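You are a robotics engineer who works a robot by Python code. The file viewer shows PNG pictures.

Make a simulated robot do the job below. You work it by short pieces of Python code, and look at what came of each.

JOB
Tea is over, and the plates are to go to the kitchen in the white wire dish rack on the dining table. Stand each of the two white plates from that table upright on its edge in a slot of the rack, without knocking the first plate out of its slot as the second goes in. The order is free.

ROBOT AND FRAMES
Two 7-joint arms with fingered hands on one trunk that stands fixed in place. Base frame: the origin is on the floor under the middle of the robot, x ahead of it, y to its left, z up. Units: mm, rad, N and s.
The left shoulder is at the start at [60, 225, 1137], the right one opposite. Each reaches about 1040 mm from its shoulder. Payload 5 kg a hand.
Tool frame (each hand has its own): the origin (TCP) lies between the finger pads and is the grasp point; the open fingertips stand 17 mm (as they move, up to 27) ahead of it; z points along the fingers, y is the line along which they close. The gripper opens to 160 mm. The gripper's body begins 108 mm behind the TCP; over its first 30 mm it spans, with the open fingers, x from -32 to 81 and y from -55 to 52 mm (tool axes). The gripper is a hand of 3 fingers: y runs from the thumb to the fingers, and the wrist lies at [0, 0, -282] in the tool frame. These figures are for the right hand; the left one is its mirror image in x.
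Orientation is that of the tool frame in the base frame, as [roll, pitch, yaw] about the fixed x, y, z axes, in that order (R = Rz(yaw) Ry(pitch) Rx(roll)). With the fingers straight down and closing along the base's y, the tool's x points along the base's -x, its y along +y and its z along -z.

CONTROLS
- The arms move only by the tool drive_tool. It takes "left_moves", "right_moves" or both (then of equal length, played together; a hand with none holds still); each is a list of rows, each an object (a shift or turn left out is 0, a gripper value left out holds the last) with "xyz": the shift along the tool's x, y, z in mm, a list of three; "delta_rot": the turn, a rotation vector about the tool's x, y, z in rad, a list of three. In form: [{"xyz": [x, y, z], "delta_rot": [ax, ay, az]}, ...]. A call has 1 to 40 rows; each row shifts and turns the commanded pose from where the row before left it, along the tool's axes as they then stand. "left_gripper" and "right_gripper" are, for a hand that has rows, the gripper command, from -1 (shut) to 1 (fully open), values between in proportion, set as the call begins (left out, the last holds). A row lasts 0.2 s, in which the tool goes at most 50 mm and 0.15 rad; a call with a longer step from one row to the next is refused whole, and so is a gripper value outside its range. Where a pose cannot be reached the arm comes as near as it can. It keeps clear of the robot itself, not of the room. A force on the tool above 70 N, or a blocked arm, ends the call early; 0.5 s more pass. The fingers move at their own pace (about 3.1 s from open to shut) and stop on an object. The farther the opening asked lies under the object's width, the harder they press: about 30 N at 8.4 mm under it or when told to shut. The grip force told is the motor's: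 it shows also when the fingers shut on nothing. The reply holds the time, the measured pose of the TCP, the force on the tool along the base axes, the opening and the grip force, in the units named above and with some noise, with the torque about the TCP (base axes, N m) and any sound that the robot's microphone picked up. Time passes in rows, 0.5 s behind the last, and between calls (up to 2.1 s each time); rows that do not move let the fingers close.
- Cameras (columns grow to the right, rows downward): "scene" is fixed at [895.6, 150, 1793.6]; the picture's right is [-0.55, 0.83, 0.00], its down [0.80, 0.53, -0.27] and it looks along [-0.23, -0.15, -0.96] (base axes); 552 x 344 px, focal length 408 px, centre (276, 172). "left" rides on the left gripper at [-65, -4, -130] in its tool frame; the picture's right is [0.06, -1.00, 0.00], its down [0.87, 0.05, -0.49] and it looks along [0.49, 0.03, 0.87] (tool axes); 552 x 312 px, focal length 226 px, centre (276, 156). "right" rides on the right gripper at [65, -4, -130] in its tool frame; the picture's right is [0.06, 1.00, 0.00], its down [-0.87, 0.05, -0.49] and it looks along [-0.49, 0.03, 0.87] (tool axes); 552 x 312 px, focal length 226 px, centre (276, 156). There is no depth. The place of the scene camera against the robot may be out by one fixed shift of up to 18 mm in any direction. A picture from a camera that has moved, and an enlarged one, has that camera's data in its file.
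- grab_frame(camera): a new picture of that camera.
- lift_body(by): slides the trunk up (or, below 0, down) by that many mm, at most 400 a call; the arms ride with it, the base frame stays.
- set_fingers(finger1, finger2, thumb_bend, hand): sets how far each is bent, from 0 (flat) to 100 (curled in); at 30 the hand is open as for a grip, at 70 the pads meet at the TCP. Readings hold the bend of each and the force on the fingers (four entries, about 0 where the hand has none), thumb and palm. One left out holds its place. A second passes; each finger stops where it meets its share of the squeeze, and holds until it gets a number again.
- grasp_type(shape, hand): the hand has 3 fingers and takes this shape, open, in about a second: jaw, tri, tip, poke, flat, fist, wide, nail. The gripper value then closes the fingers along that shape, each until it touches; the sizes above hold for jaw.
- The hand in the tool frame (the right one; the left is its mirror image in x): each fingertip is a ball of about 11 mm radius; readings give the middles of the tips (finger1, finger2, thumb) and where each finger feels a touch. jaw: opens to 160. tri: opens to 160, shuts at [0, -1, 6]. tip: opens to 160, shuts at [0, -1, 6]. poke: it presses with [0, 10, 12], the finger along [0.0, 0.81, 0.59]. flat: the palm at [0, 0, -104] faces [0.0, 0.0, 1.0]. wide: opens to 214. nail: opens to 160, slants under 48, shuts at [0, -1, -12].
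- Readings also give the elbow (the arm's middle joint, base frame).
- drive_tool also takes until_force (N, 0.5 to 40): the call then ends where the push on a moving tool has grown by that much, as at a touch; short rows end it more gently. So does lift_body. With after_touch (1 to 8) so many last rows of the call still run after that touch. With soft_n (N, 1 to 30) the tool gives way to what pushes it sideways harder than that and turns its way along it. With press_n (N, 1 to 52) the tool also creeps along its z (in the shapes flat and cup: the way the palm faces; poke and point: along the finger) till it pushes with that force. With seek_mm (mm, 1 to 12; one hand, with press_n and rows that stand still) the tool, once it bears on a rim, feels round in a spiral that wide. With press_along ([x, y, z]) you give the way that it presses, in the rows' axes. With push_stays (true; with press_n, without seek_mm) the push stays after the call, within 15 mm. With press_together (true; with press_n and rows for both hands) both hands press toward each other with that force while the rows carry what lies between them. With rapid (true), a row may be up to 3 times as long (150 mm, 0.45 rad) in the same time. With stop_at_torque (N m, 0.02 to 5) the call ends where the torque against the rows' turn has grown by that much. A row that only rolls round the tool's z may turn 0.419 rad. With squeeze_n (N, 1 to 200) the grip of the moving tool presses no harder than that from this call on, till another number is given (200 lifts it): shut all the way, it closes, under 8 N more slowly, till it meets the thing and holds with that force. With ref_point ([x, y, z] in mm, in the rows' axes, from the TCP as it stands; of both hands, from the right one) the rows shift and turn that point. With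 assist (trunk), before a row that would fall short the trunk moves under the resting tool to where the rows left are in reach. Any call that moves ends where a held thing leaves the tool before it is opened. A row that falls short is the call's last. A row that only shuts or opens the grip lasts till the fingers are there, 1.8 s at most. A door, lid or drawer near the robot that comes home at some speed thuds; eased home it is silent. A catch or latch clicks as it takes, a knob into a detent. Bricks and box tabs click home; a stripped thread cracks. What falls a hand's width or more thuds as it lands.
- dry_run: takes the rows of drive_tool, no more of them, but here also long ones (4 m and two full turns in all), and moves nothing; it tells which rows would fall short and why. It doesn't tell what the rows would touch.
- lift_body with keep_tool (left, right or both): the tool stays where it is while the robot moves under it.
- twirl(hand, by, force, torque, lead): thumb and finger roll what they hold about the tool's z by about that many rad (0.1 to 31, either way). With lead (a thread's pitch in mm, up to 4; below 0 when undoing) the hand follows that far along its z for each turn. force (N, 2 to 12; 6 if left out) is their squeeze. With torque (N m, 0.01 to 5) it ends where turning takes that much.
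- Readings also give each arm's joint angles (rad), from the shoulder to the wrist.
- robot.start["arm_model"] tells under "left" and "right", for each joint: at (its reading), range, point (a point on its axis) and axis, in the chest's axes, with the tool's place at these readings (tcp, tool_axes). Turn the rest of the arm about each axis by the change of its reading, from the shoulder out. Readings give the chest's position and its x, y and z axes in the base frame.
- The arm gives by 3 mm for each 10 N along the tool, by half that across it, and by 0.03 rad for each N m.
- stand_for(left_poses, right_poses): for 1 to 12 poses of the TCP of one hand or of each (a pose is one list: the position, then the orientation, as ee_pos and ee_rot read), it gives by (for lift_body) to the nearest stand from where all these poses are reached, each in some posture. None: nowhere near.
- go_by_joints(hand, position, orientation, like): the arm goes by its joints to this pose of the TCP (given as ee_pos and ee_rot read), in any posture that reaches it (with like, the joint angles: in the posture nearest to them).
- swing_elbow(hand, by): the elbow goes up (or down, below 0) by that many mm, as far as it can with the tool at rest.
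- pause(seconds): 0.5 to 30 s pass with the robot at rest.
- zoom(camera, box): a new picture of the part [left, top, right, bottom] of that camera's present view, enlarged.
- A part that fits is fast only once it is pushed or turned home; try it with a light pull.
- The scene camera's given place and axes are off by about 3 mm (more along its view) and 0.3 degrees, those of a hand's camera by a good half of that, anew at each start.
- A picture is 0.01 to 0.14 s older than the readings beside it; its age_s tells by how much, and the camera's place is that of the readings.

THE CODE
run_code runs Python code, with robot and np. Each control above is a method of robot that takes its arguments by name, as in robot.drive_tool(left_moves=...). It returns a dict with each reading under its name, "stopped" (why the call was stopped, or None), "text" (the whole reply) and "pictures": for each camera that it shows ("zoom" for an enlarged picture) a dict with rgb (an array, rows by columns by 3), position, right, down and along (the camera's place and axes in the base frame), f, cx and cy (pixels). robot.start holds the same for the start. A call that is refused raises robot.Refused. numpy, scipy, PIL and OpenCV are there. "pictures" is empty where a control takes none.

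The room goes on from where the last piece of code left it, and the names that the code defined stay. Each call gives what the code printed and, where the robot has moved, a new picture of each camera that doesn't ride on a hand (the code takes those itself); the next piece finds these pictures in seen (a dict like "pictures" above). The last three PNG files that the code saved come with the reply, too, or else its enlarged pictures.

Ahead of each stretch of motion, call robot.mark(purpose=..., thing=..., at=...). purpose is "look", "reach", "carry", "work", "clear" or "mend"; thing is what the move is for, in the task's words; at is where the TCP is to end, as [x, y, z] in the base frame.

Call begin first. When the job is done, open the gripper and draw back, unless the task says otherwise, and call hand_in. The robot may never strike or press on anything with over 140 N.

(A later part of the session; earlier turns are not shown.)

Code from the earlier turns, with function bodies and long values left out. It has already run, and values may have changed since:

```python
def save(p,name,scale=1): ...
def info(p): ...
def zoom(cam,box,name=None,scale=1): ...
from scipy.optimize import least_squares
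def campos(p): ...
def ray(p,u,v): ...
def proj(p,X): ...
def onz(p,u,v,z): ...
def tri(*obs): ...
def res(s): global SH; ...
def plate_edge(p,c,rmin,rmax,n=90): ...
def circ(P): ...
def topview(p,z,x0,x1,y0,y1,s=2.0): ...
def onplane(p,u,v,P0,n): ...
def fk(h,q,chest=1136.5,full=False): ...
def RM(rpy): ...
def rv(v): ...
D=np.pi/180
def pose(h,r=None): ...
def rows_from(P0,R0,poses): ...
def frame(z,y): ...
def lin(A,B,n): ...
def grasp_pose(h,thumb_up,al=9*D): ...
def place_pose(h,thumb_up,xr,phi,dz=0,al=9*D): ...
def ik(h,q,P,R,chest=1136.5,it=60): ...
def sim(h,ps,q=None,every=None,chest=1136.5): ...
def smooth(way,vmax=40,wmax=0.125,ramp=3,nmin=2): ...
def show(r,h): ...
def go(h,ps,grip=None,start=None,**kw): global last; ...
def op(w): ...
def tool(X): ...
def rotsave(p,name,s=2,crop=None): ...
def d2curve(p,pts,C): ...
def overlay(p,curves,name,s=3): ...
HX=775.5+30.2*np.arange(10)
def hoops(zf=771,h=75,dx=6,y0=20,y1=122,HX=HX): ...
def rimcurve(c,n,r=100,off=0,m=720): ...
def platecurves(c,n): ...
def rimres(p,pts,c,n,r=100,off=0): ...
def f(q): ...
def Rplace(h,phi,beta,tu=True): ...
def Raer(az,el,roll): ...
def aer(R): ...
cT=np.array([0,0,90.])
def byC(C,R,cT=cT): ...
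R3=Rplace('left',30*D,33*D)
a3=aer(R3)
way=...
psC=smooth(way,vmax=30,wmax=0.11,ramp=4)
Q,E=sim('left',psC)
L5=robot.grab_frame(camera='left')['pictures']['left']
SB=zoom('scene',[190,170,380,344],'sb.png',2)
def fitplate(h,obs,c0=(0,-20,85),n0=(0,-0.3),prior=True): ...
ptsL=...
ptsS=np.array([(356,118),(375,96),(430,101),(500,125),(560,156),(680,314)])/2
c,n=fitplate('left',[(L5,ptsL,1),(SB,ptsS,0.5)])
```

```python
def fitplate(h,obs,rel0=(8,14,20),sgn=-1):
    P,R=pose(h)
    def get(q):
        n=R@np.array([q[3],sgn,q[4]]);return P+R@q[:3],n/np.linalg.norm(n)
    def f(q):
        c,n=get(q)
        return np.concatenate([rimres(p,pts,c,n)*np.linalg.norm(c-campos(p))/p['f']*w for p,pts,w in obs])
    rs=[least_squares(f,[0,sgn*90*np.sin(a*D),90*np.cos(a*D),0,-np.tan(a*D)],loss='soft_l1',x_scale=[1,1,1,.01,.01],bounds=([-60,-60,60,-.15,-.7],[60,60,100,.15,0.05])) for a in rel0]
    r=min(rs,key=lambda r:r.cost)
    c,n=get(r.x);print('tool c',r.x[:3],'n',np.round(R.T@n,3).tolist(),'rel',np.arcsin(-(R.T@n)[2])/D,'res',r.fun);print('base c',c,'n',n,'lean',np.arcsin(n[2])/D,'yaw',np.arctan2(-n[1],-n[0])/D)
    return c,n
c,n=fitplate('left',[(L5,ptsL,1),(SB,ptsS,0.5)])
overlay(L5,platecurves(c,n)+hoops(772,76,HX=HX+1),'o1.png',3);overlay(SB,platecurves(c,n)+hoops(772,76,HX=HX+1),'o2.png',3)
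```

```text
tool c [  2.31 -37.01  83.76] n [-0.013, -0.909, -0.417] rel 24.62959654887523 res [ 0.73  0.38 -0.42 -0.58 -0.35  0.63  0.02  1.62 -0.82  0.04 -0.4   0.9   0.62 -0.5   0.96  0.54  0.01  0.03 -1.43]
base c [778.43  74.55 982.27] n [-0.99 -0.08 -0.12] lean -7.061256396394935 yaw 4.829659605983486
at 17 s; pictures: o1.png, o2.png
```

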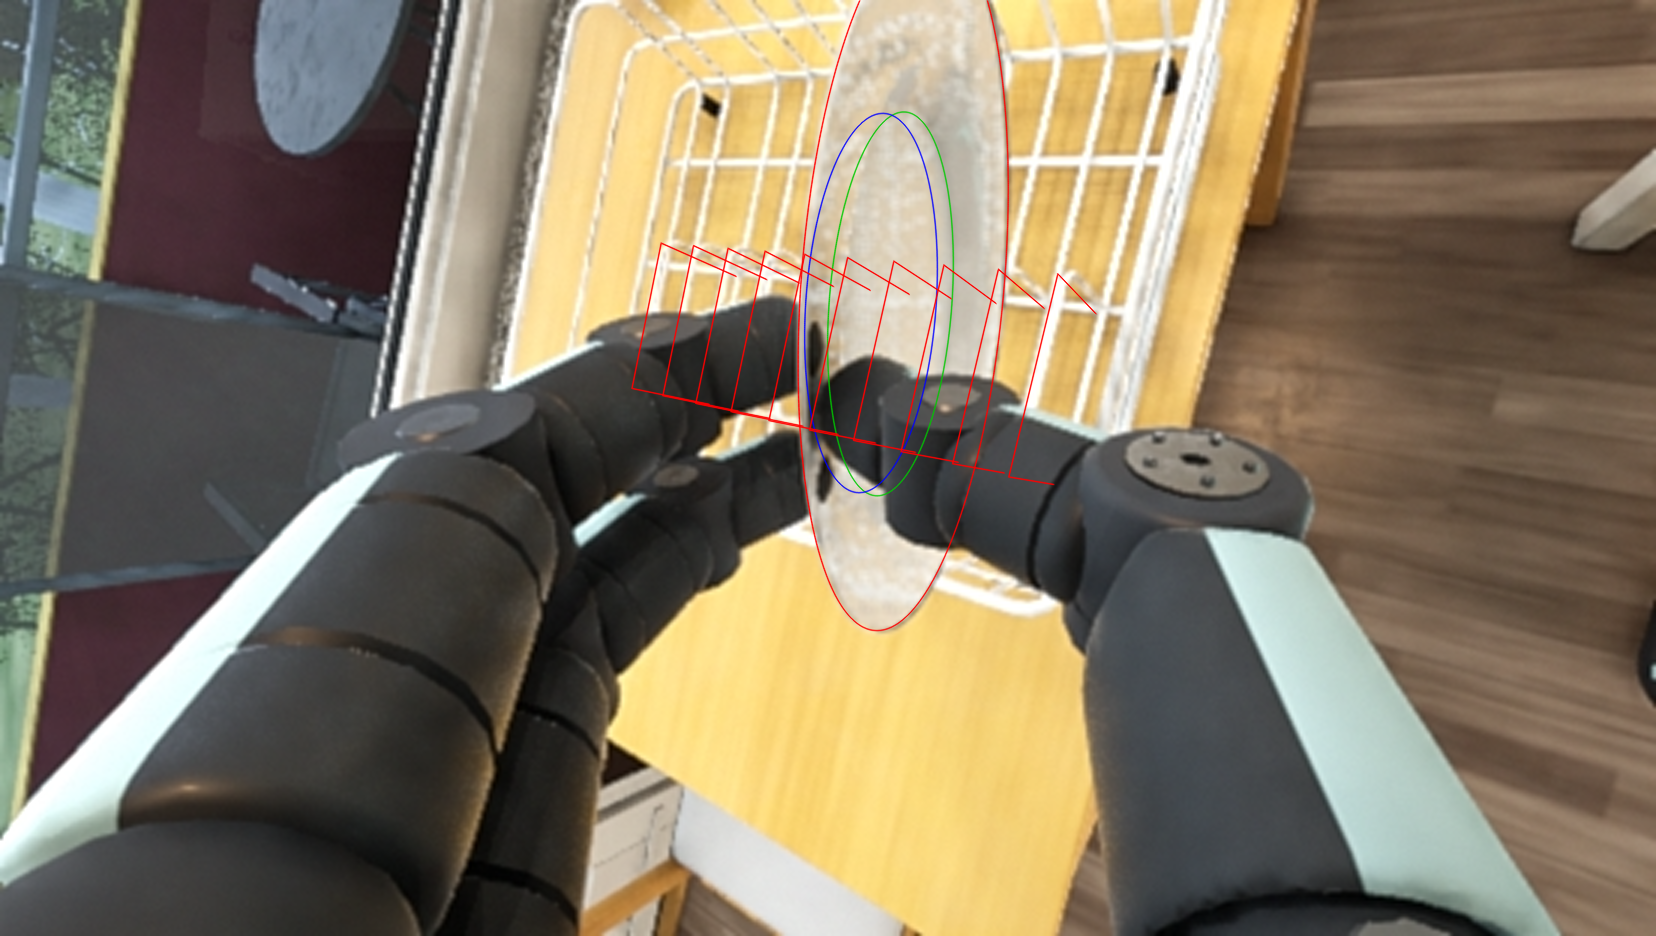

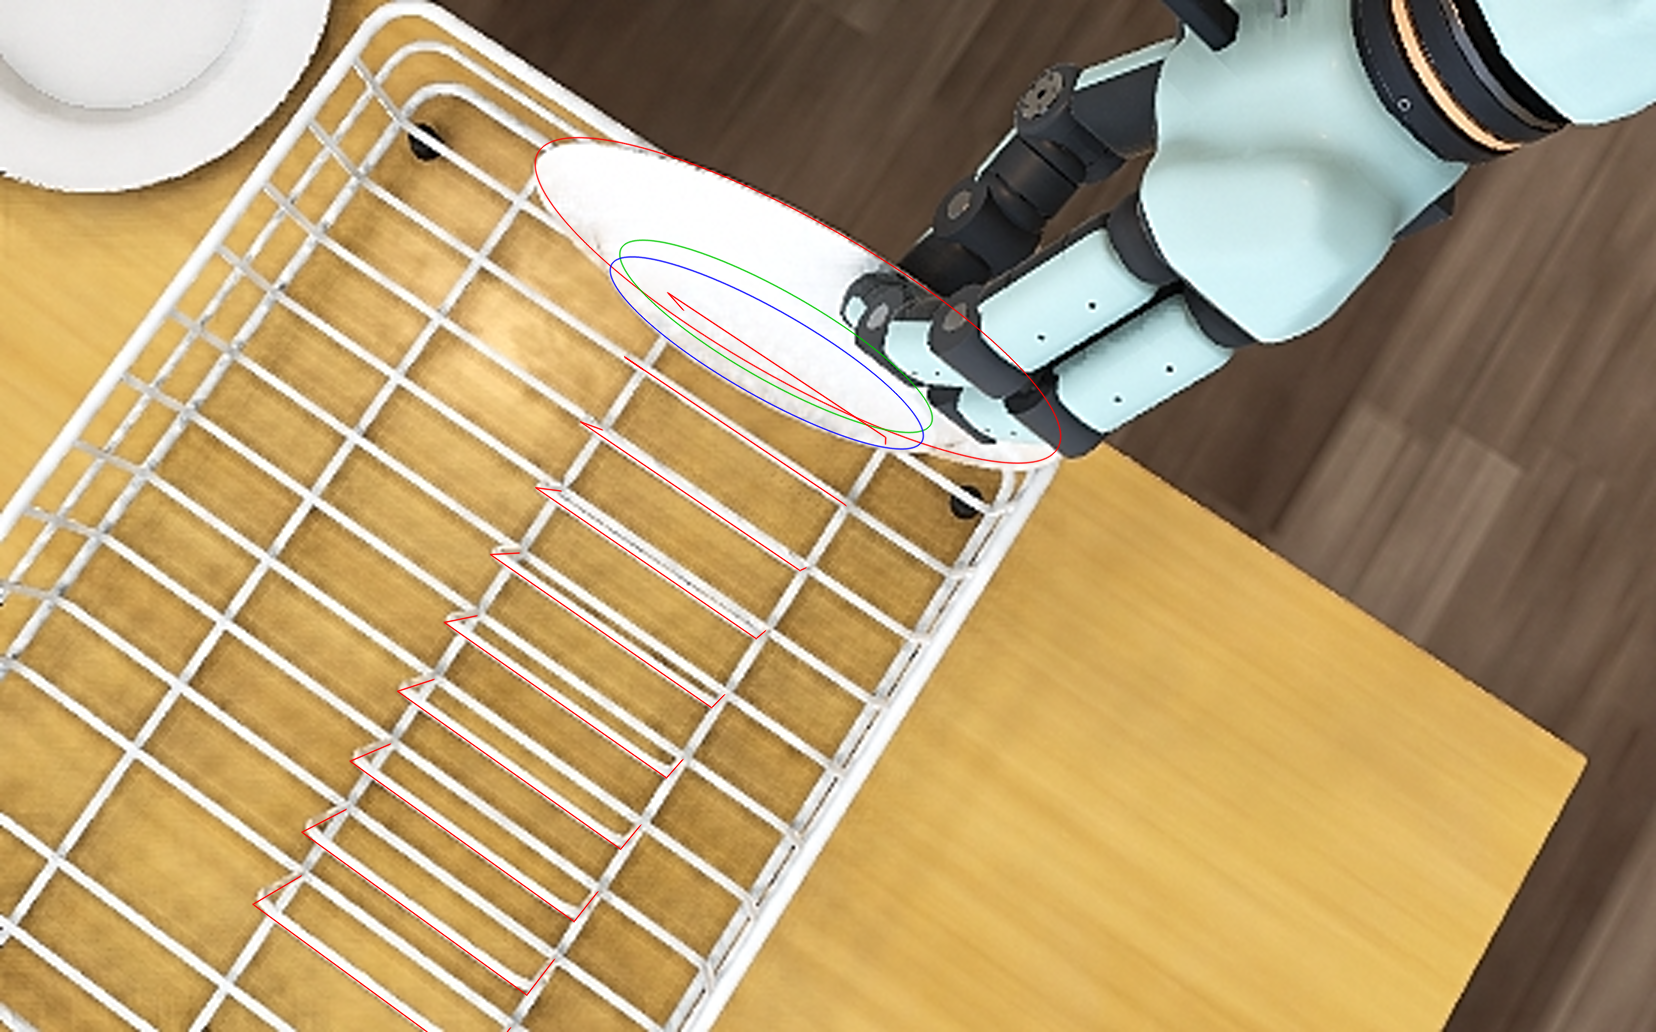

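```python
def align(a,b):
    v=np.cross(a,b);s=np.linalg.norm(v)
    return rv(v/s*np.arctan2(s,a@b)) if s>1e-9 else np.eye(3)
def ntarget(lean): return np.array([-np.cos(lean*D),0,np.sin(lean*D)])
def plate_to(h,c,n,C,lean):
    P,R=pose(h);M=align(n,ntarget(lean))
    return (np.array(C,float)+M@(P-c),M@R)
T=plate_to('left',c,n,[888,70,966],3)
Tf=plate_to('left',c,n,[880,71,858],5)
print(T[0],aer(T[1]),'wrist',T[0]-282*T[1][:,2],Tf[0]-282*Tf[1][:,2])
ps=smooth([pose('left'),T],vmax=20,wmax=0.05,ramp=3);print(len(ps))
d=robot.dry_run(left_moves=rows_from(*pose('left'),ps+lin(T,Tf,5)));print(d['text'])
if 'every row is in reach' in d['text']:
    robot.mark(purpose='carry',thing='left white plate',at=T[0].tolist())
    r=go('left',ps)
    L6=robot.grab_frame(camera='left')['pictures']['left'];save(L6,'l6.png',2)
    SB=zoom('scene',[180,205,340,344],'sb.png',2)
```

```text
[ 890.91  114.01 1046.29] [-50.87  53.53 122.34] wrist [ 785.11  244.04 1273.05] [ 787.87  245.48 1168.2 ]
9
every row is in reach
left fingertips at the last pose, as now bent (base frame): [[898.0, 101.0, 944.0], [896.0, 127.0, 928.0], [878.0, 111.0, 932.0]]
t 19.6 stopped None
  left_ee_pos [891.8, 114.5, 1044.7]
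  left_ee_rot [2.758, 0.523, 1.59]
  left_contact_force [0.5, 0.2, -2.2]
  left_wrist_torque [0.13, 0.05, 0.02]
  left_width 0.3
  left_finger_force 29.4
  left_shape jaw
  left_bend [70.0, 70.0, 71.0]
  left_finger forces [13.8, 14.3, 0.0, 0.0, 28.6, 0.0]
  left_fingertips [[-15.3, 10.1, 6.2], [15.0, 10.3, 5.8], [-0.5, -9.2, 3.7]]
  left_touch [[-14.8, 2.9, 4.9], [14.9, 2.2, 4.9], [-0.3, -1.2, 4.3]]
  left_joint angles [-0.007, 1.065, 0.101, 0.693, -0.253, 1.154, -0.25]
  left_elbow [432.7, 274.1, 1290.6]
  left joints allow a turn about the tool's z of [2.967, -3.491]
  chest position [-0.8, -0.2, 1136.3]
  err [ 0.89  0.49 -1.59] [ 0.19 -0.34  0.39]
at 20 s; pictures: scene, l6.png, sb.png
```

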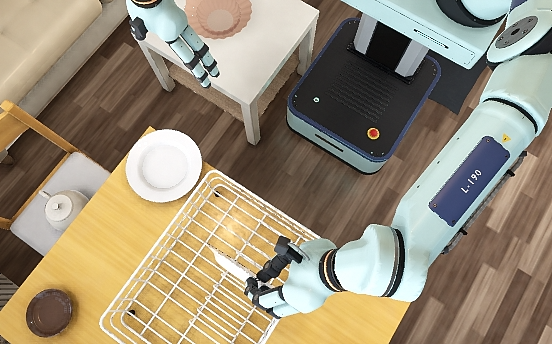

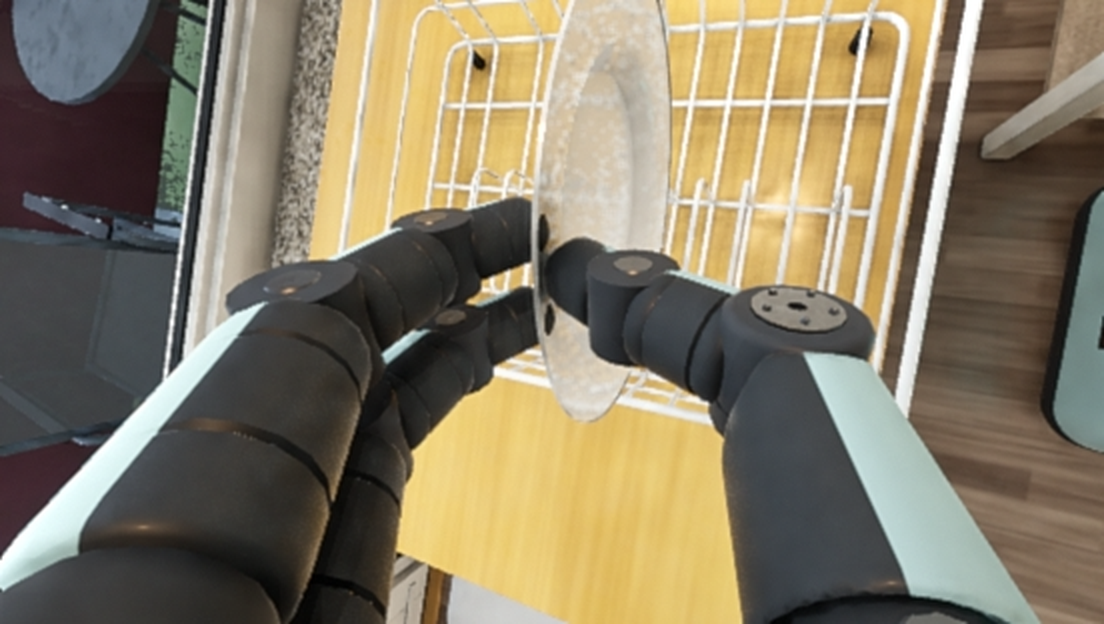

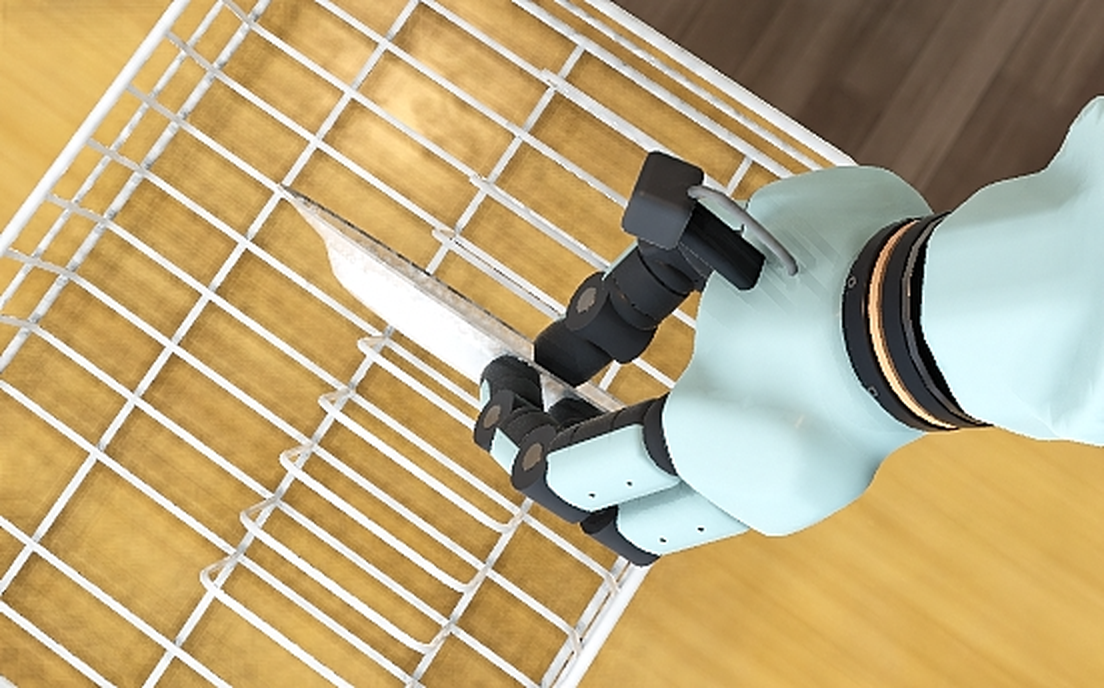

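```python
ptsL=np.array([(570,3),(550,70),(538,150),(532.5,230),(537,320),(550,385),(586,420),(615,403),(628,370),(665,230),(670.5,120),(668,40),(660,3)])/2
c,n=fitplate('left',[(L6,ptsL,1)],rel0=(22,26))
SC=zoom('scene',[205,240,275,290])
LC=zoom('left',[300,60,450,160])
def wires(HX): return [([[x,-125,772],[x,170,772]],(0,120,255)) for x in HX]+[([[750,y,769],[1150,y,769]],(0,120,255)) for y in (-65,19.5,122)]
overlay(SC,platecurves(c,n)+hoops(772,76,HX=HX),'o1.png',3)
overlay(LC,platecurves(c,n)+hoops(772,76,HX=HX)+wires(HX),'o2.png',3)
save(SC,'sc.png',2)
```

```text
tool c [  0.58 -35.51  81.03] n [-0.009, -0.912, -0.41] rel 24.20610165000298 res [-0.02  0.22 -0.27 -0.07 -0.15  0.58 -0.52  1.52 -0.68  0.35 -0.58  0.5  -0.2 ]
base c [890.04  70.79 967.8 ] n [-1.   -0.01  0.04] lean 2.1839826109048954 yaw 0.42580518357144187
at 20 s; pictures: o1.png, o2.png, sc.png
```

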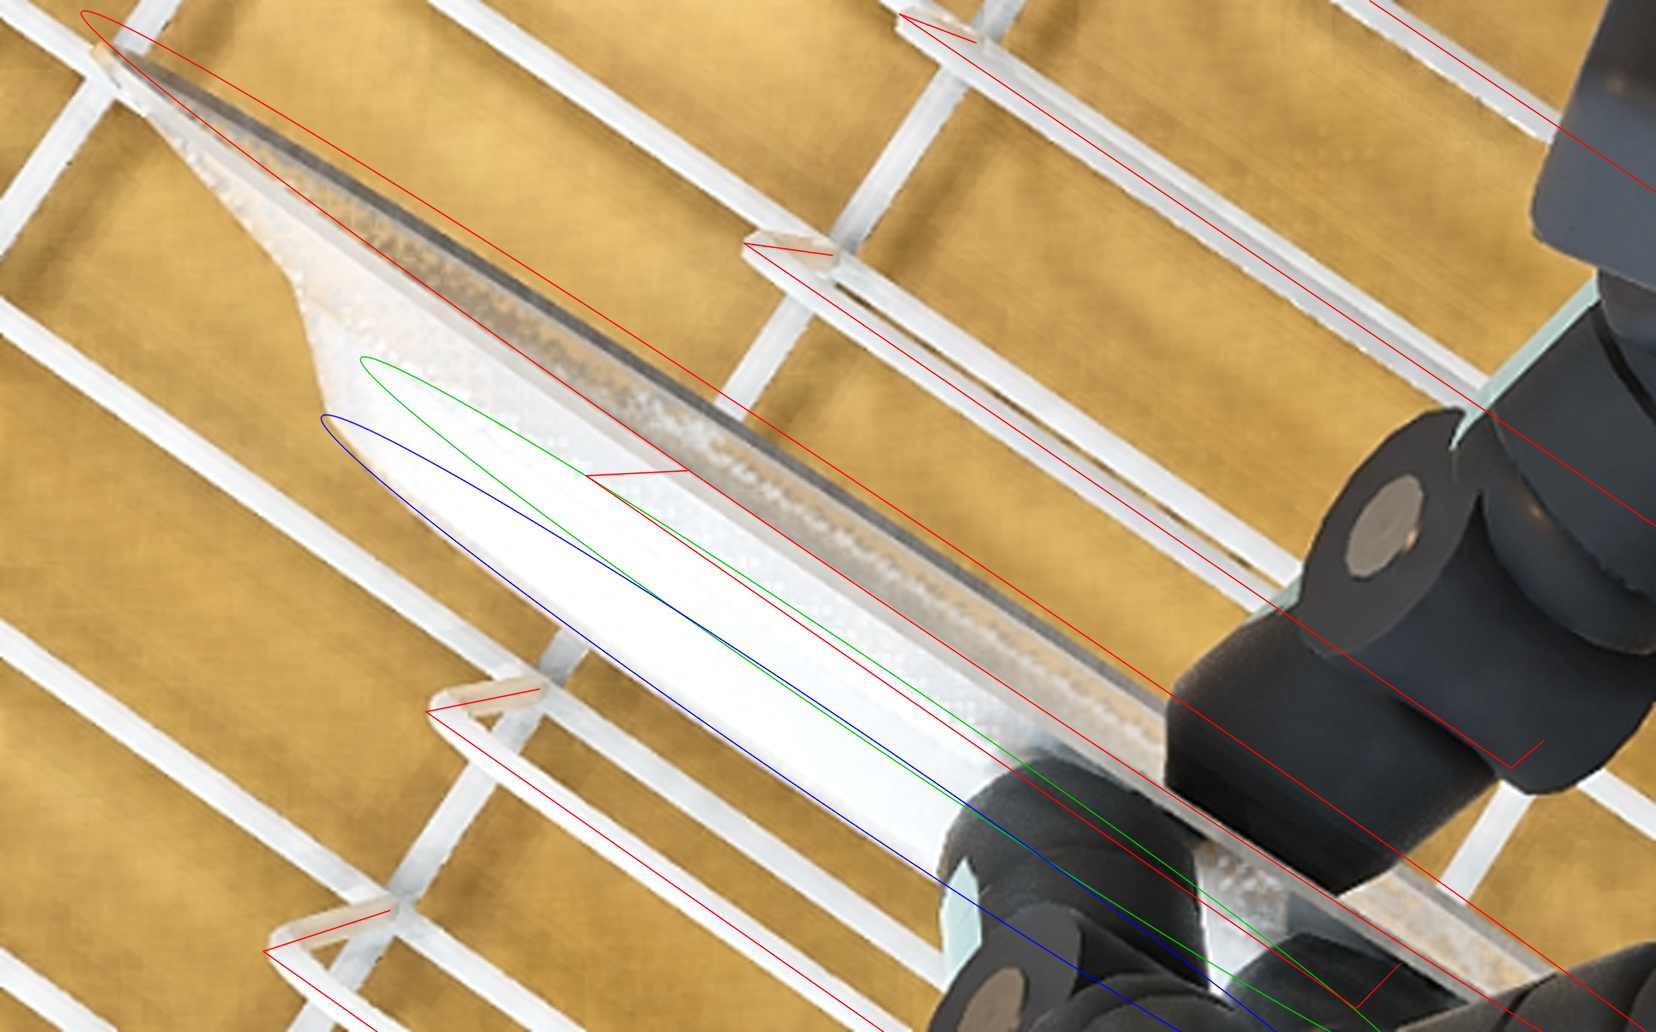

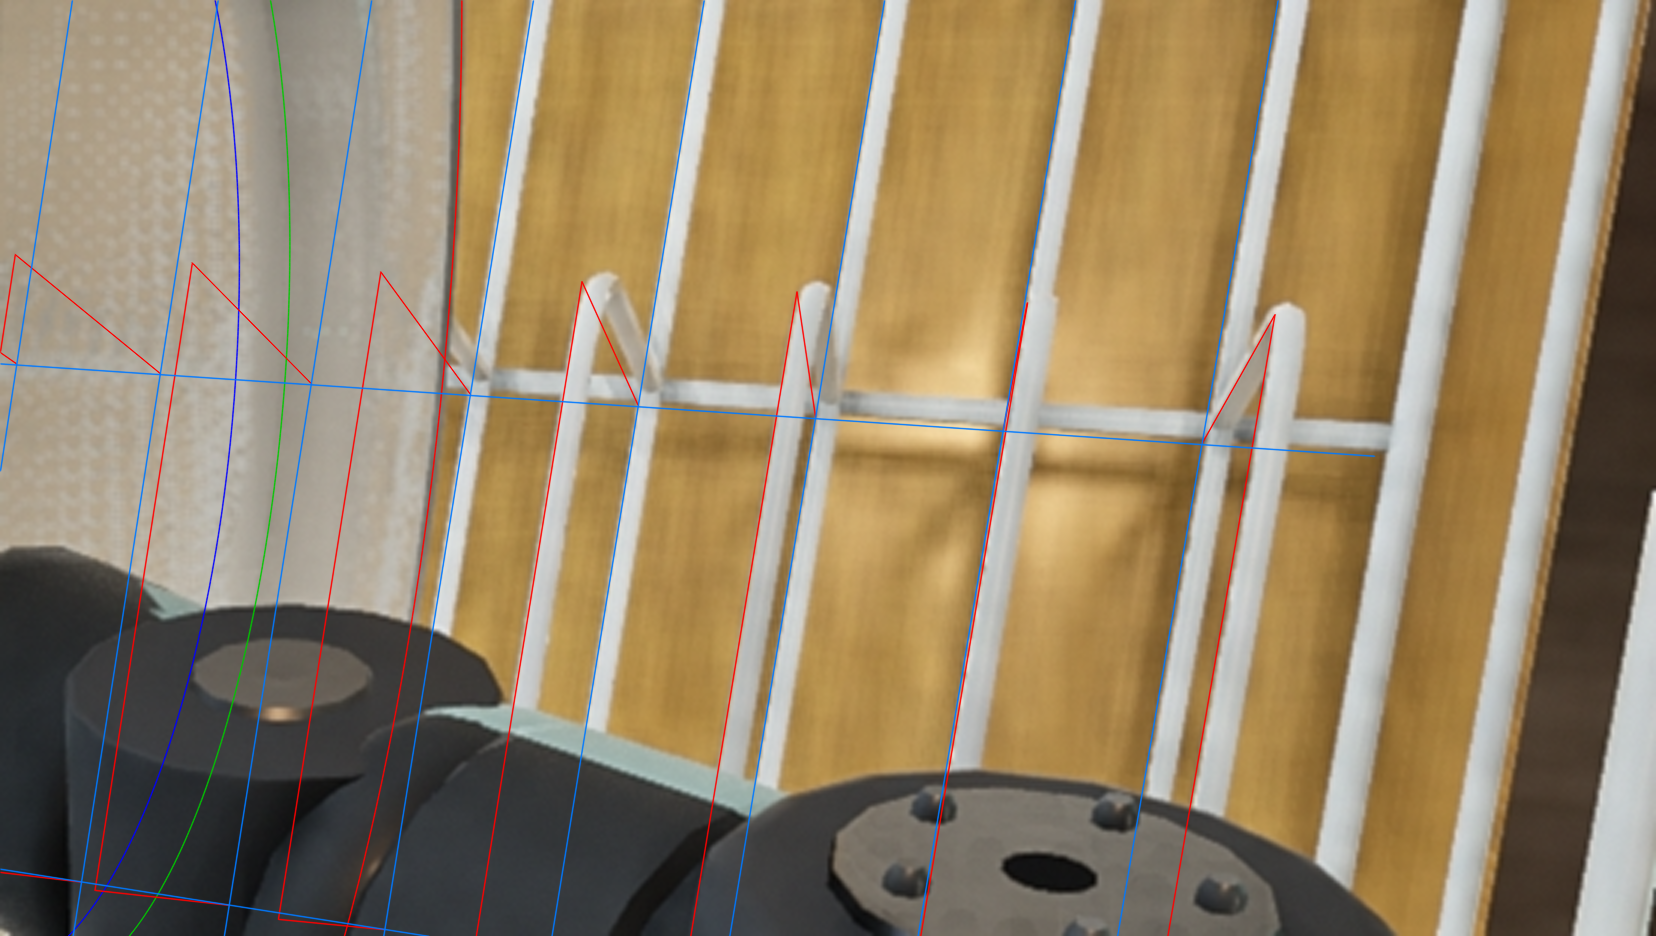

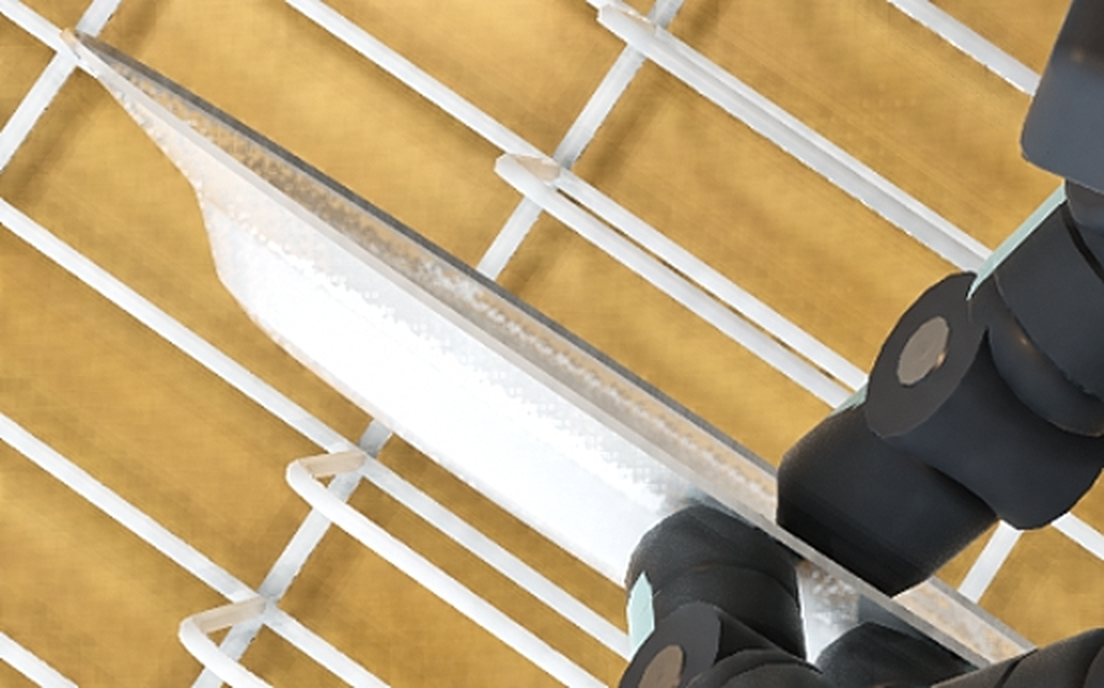

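```python
Pc,Rc=pose('left');cT=Rc.T@(c-Pc);nT=Rc.T@n
W1=plate_to('left',c,n,[882.8,69.5,945],4.5);W2=plate_to('left',c,n,[875.7,69.5,852],4.5)
ps=lin((Pc,Rc),W1,5)+lin(W1,W2,19)
robot.mark(purpose='carry',thing='left white plate',at=W2[0].tolist())
r=go('left',ps,until_force=3)
P,R=pose('left');print('plate',P+R@cT,R@nT)
L7=robot.grab_frame(camera='left')['pictures']['left'];save(L7,'l7.png',2)
SB=zoom('scene',[190,225,310,325],'sb.png',2)
RB=zoom('right',[340,130,552,312],'rb.png',2)
```

```text
time_s: 24.2
left_ee_pos: [881.1, 113.8, 956.2]
left_ee_rot: [2.811, 0.523, 1.604]
left_contact_force: [0.8, 0.9, -1.7]
left_wrist_torque: [0.13, 0.02, 0.0]
left_width: 0.3
left_finger_force: 30.3
left_shape: jaw
left_bend: [70.0, 70.0, 71.0]
left_finger forces: [14.5, 14.4, 0.0, 0.0, 28.8, 0.0]
left_fingertips: [[-15.2, 8.9, 5.7], [15.0, 10.3, 5.8], [-0.5, -9.2, 3.7]]
left_touch: [[-15.1, 1.4, 5.5], [15.5, 2.1, 4.7], [-0.2, -1.1, 5.5]]
left_joint angles: [0.044, 1.133, 0.12, 0.784, -0.211, 1.028, -0.262]
left_elbow: [440.7, 281.9, 1257.8]
right_ee_pos: [613.5, -295.1, 1041.8]
right_ee_rot: [3.14, 0.001, -3.141]
right_contact_force: [-0.3, 1.0, -0.4]
right_wrist_torque: [-0.05, 0.01, 0.02]
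right_width: 160.0
right_finger_force: 0.1
right_shape: jaw
right_bend: [30.0, 30.0, 30.0]
right_finger forces: [0.0, 0.0, 0.0, 0.0, 0.1, 0.0]
right_fingertips: [[14.6, 90.4, 7.4], [-15.3, 90.1, 6.8], [0.1, -92.3, 5.6]]
right_joint angles: [0.047, 0.496, 0.061, 1.573, -0.792, 1.314, -1.733]
right_elbow: [284.9, -344.8, 1448.0]
left joints allow a turn about the tool's z of: [2.967, -3.665]
trunk travel left (down, up): [-524.0, 66.0]
chest position: [-0.7, -0.2, 1136.3]
chest axes: [[1.0, 0.0, -0.0002], [0.0, 1.0, 0.0], [0.0002, 0.0, 1.0]]
stopped in row 21 (left hand): the force on the tool changed by as much as was asked; the commanded pose now lies on the row's line, as far along as the tool gott 24.2 stopped stopped in row 21 (left hand): the force on the tool changed by as much as was asked; the commanded pose now lies on the row's line, as far along as the tool got
  left_ee_pos [881.1, 113.8, 956.2]
  left_ee_rot [2.811, 0.523, 1.604]
  left_contact_force [0.8, 0.9, -1.7]
  left_wrist_torque [0.13, 0.02, 0.0]
  left_width 0.3
  left_finger_force 30.3
  left_shape jaw
  left_bend [70.0, 70.0, 71.0]
  left_finger forces [14.5, 14.4, 0.0, 0.0, 28.8, 0.0]
  left_fingertips [[-15.2, 8.9, 5.7], [15.0, 10.3, 5.8], [-0.5, -9.2, 3.7]]
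  left_touch [[-15.1, 1.4, 5.5], [15.5, 2.1, 4.7], [-0.2, -1.1, 5.5]]
  left_joint angles [0.044, 1.133, 0.12, 0.784, -0.211, 1.028, -0.262]
  left_elbow [440.7, 281.9, 1257.8]
  left joints allow a turn about the tool's z of [2.967, -3.665]
  chest position [-0.7, -0.2, 1136.3]
  err [ 0.21  0.58 27.47] [-0.04  0.31 -0.29]
plate [875.27  70.05 879.53] [-1.    0.01  0.08]
at 24 s; pictures: scene, l7.png, sb.png, rb.png
```

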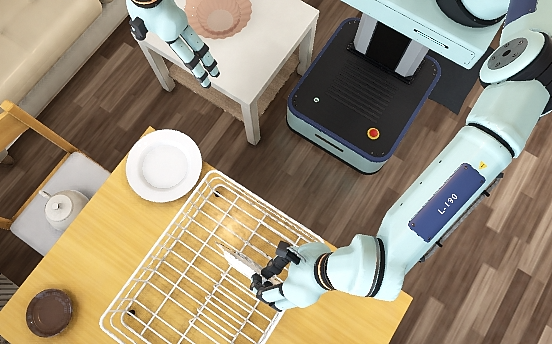

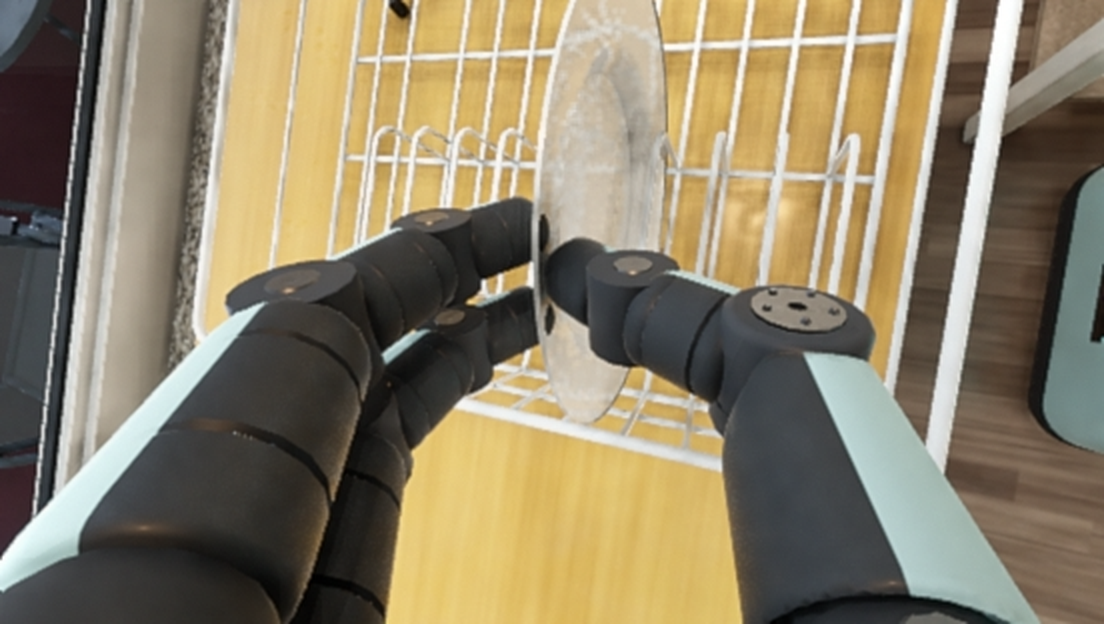

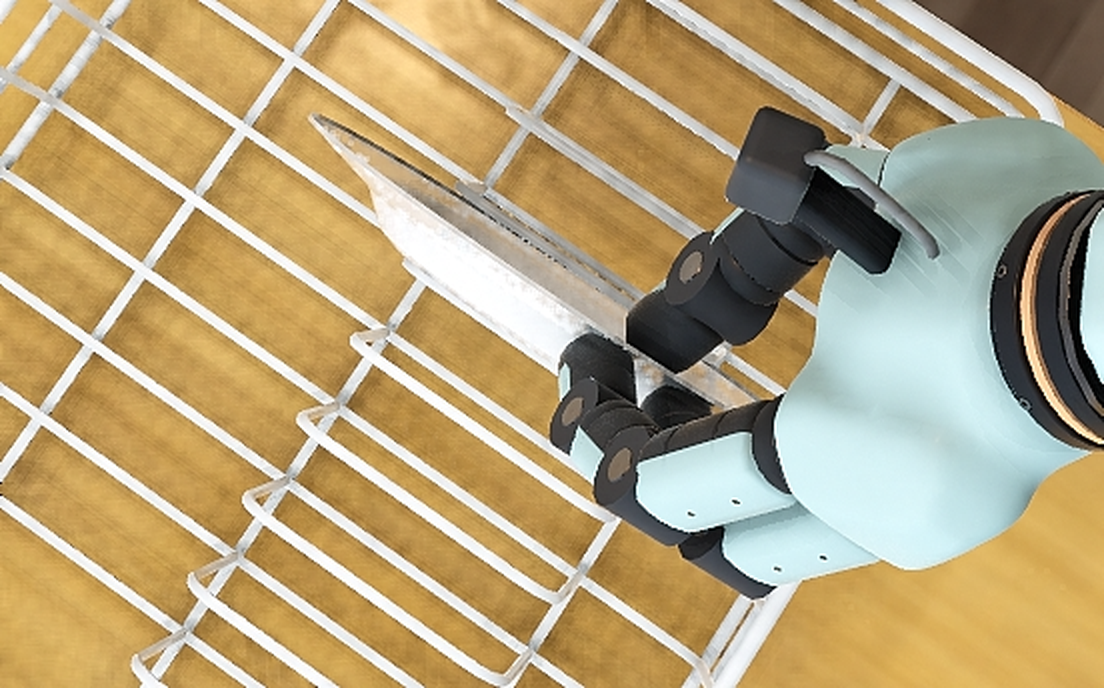

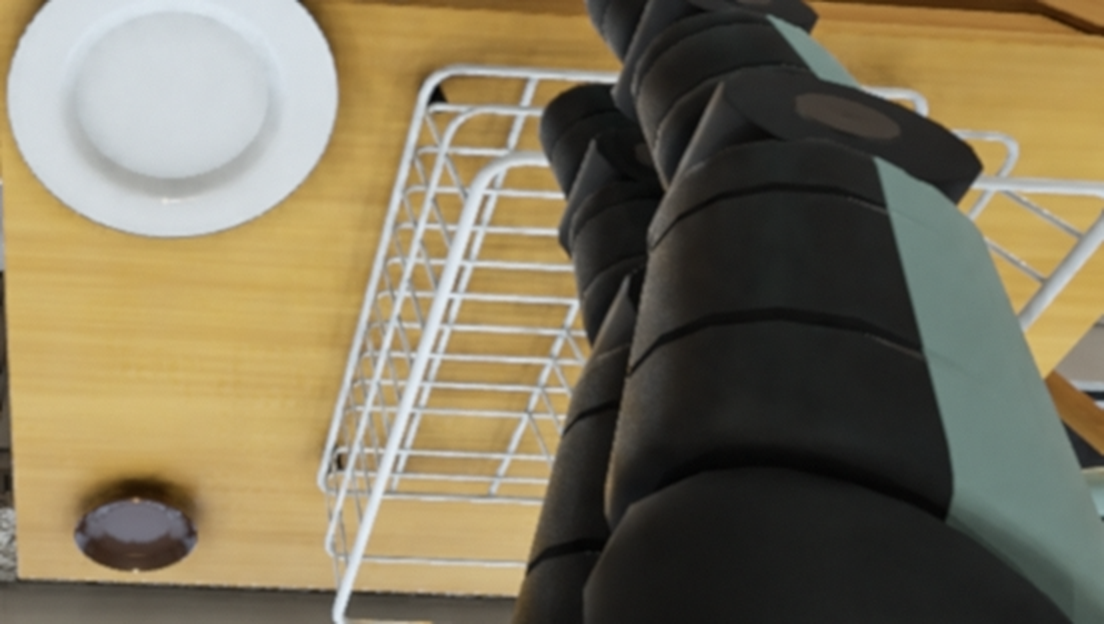

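```python
LC=zoom('left',[250,0,380,130],'lc.png',3)
SC=zoom('scene',[212,240,277,290],'sc.png',3)
P,R=pose('left')
overlay(LC,platecurves(P+R@cT,R@nT)[:1]+hoops(772,76,y0=17.5,y1=120,HX=HX-2.3)+wires(HX-2.3),'o2.png',3)
```

```text
at 24 s; pictures: lc.png, sc.png, o2.png
```

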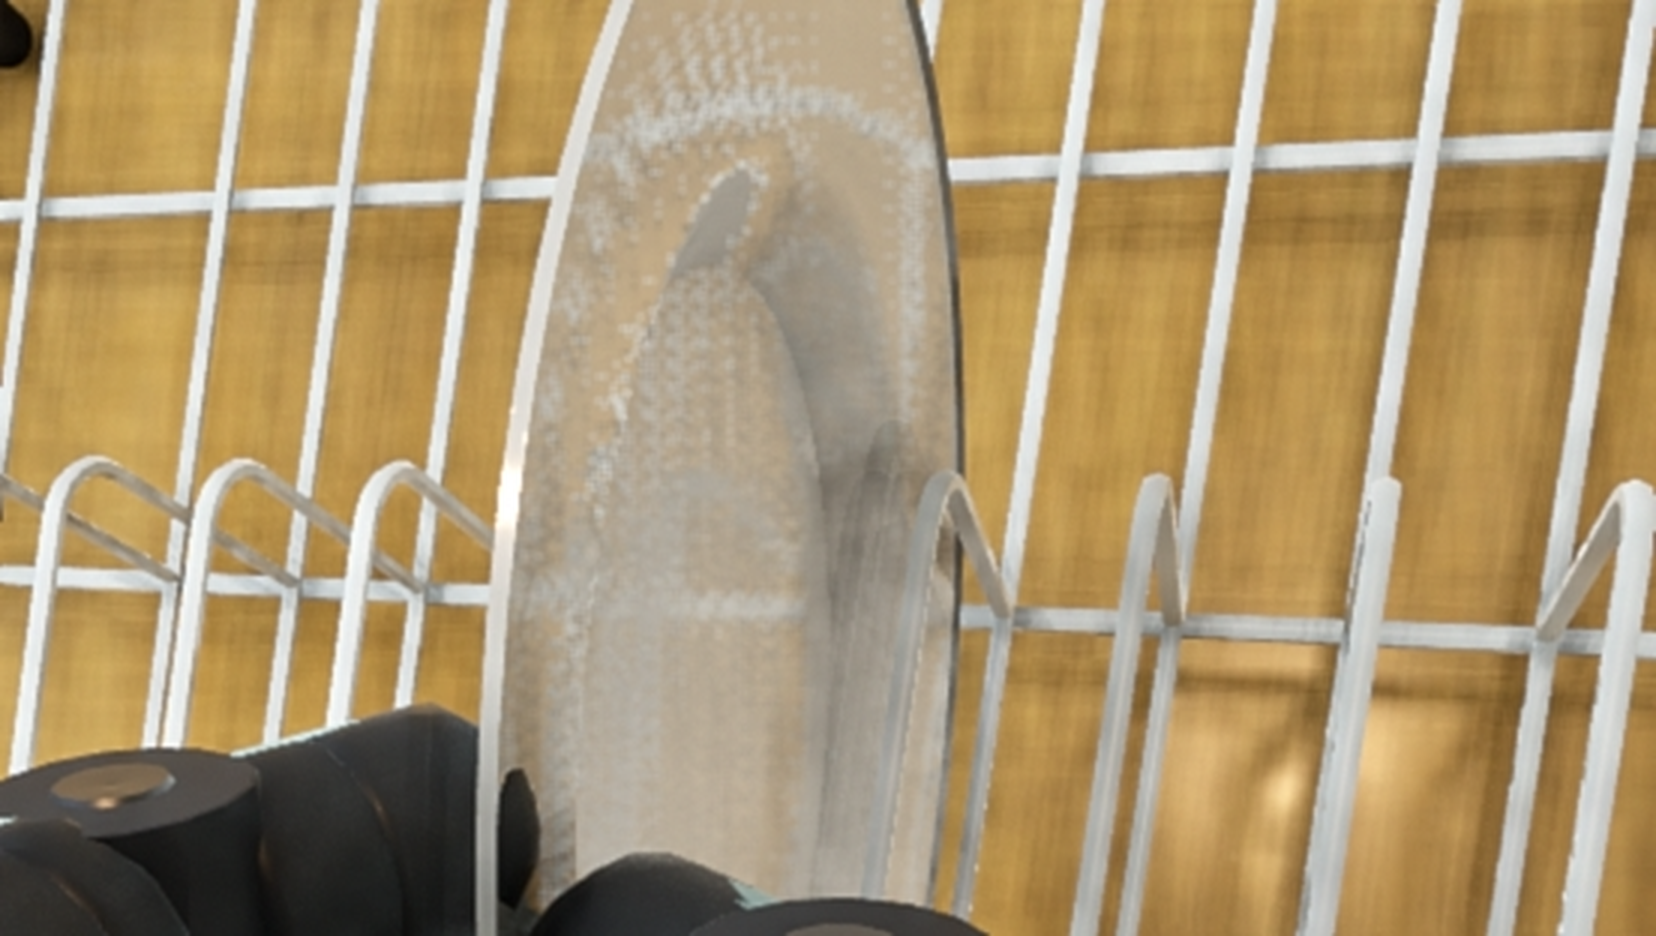

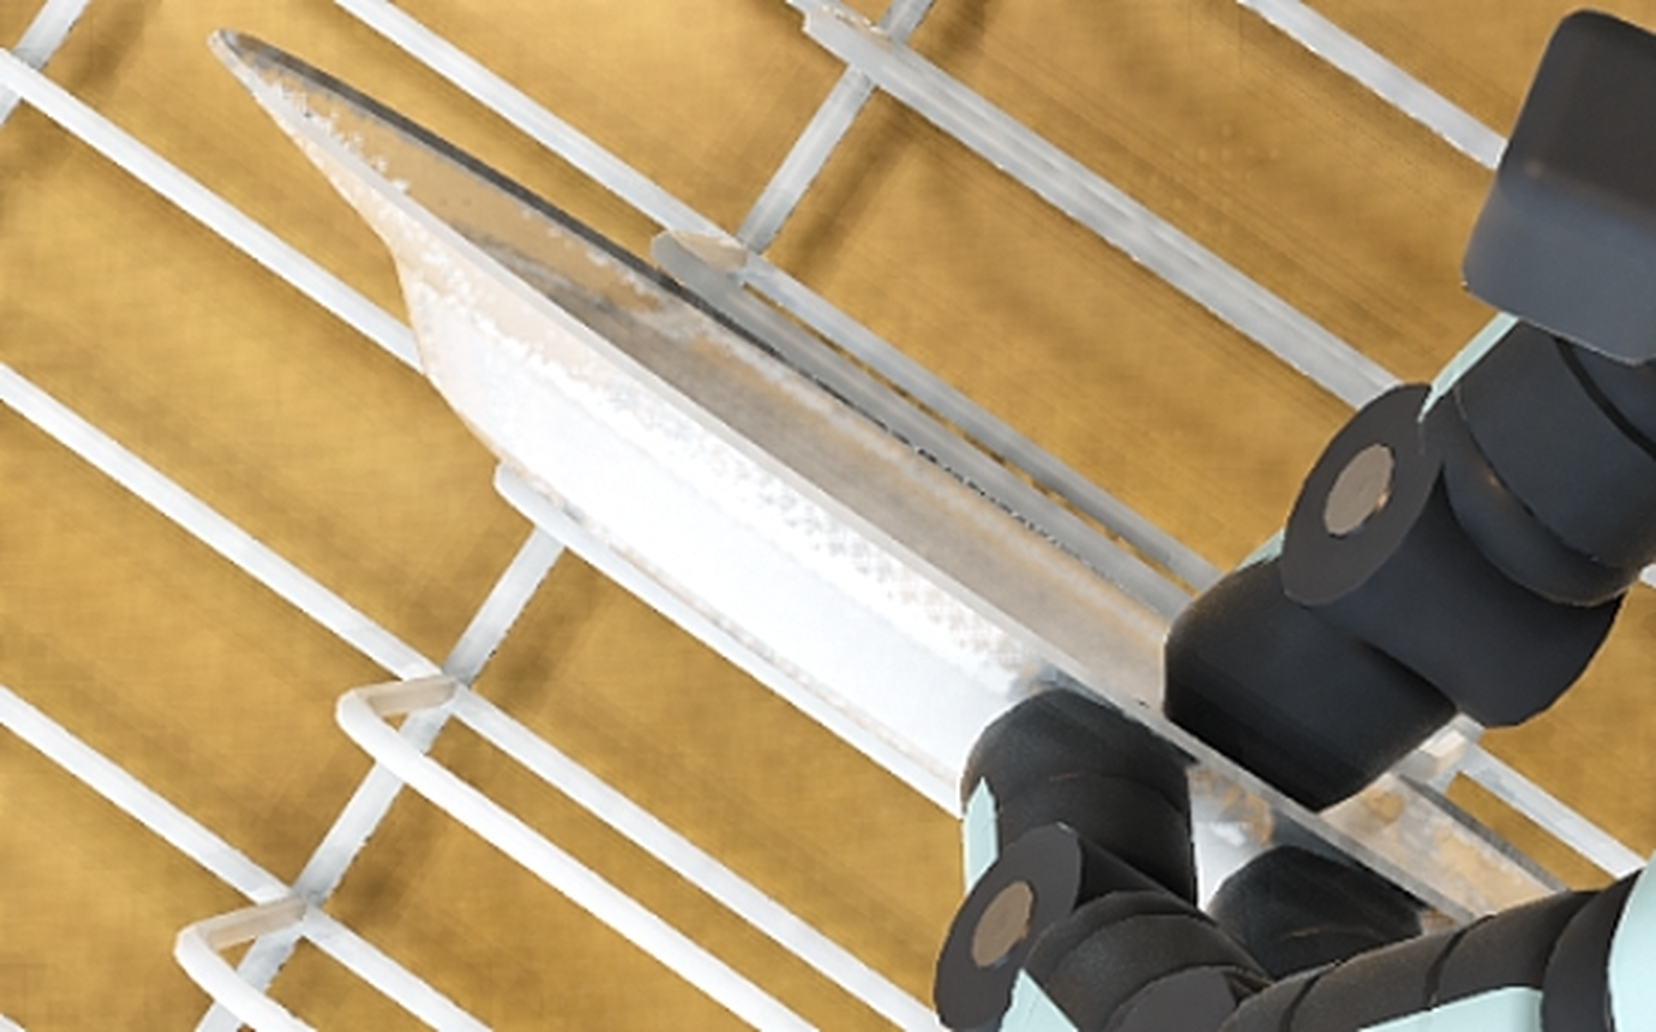

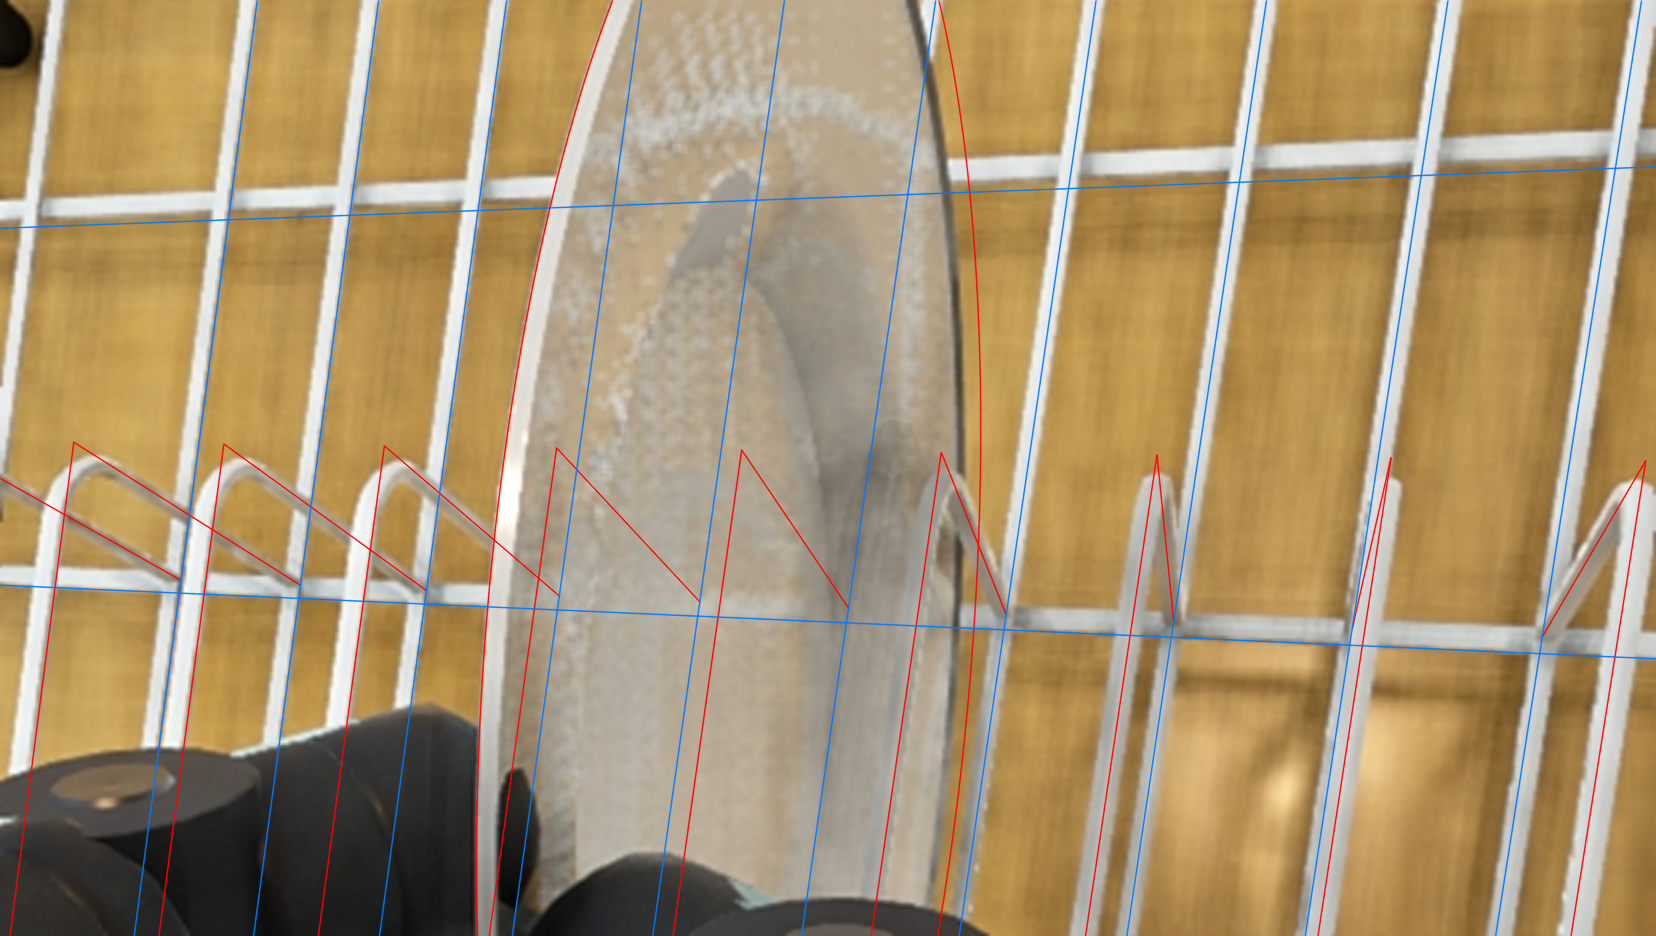

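```python
P,R=pose('left');T=(P+[-0.5,-1.5,-26],R)
robot.mark(purpose='carry',thing='left white plate',at=T[0].tolist())
r=robot.drive_tool(left_moves=rows_from(P,R,lin((P,R),T,8)),until_force=4.5);last=r;show(r,'left')
P,R=pose('left');print('plate',P+R@cT,R@nT)
L7=robot.grab_frame(camera='left')['pictures']['left'];save(L7,'l7.png',2)
LC=zoom('left',[250,0,380,130],'lc.png',2)
SC=zoom('scene',[212,240,277,290],'sc.png',2)
```

```text
t 25.2 stopped stopped in row 3 (left hand): the force on the tool changed by as much as was asked; the commanded pose now lies on the row's line, as far along as the tool got
  left_ee_pos [881.1, 113.5, 956.1]
  left_ee_rot [2.811, 0.523, 1.604]
  left_contact_force [0.2, 0.6, -0.8]
  left_wrist_torque [0.12, 0.03, 0.01]
  left_width 0.3
  left_finger_force 30.0
  left_shape jaw
  left_bend [70.0, 70.0, 71.0]
  left_finger forces [14.6, 14.2, 0.0, 0.0, 28.6, 0.1]
  left_fingertips [[-15.2, 8.9, 5.7], [15.0, 10.3, 5.8], [-0.5, -9.2, 3.7]]
  left_touch [[-14.9, 1.7, 5.1], [15.4, 1.9, 4.9], [0.1, -0.8, 4.7]]
  left_joint angles [0.042, 1.133, 0.12, 0.785, -0.211, 1.026, -0.26]
  left_elbow [440.7, 281.9, 1257.8]
  left joints allow a turn about the tool's z of [2.967, -3.665]
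  chest position [-0.7, -0.1, 1136.3]
plate [875.27  69.75 879.43] [-1.    0.01  0.08]
at 25 s; pictures: scene, l7.png, lc.png, sc.png
```

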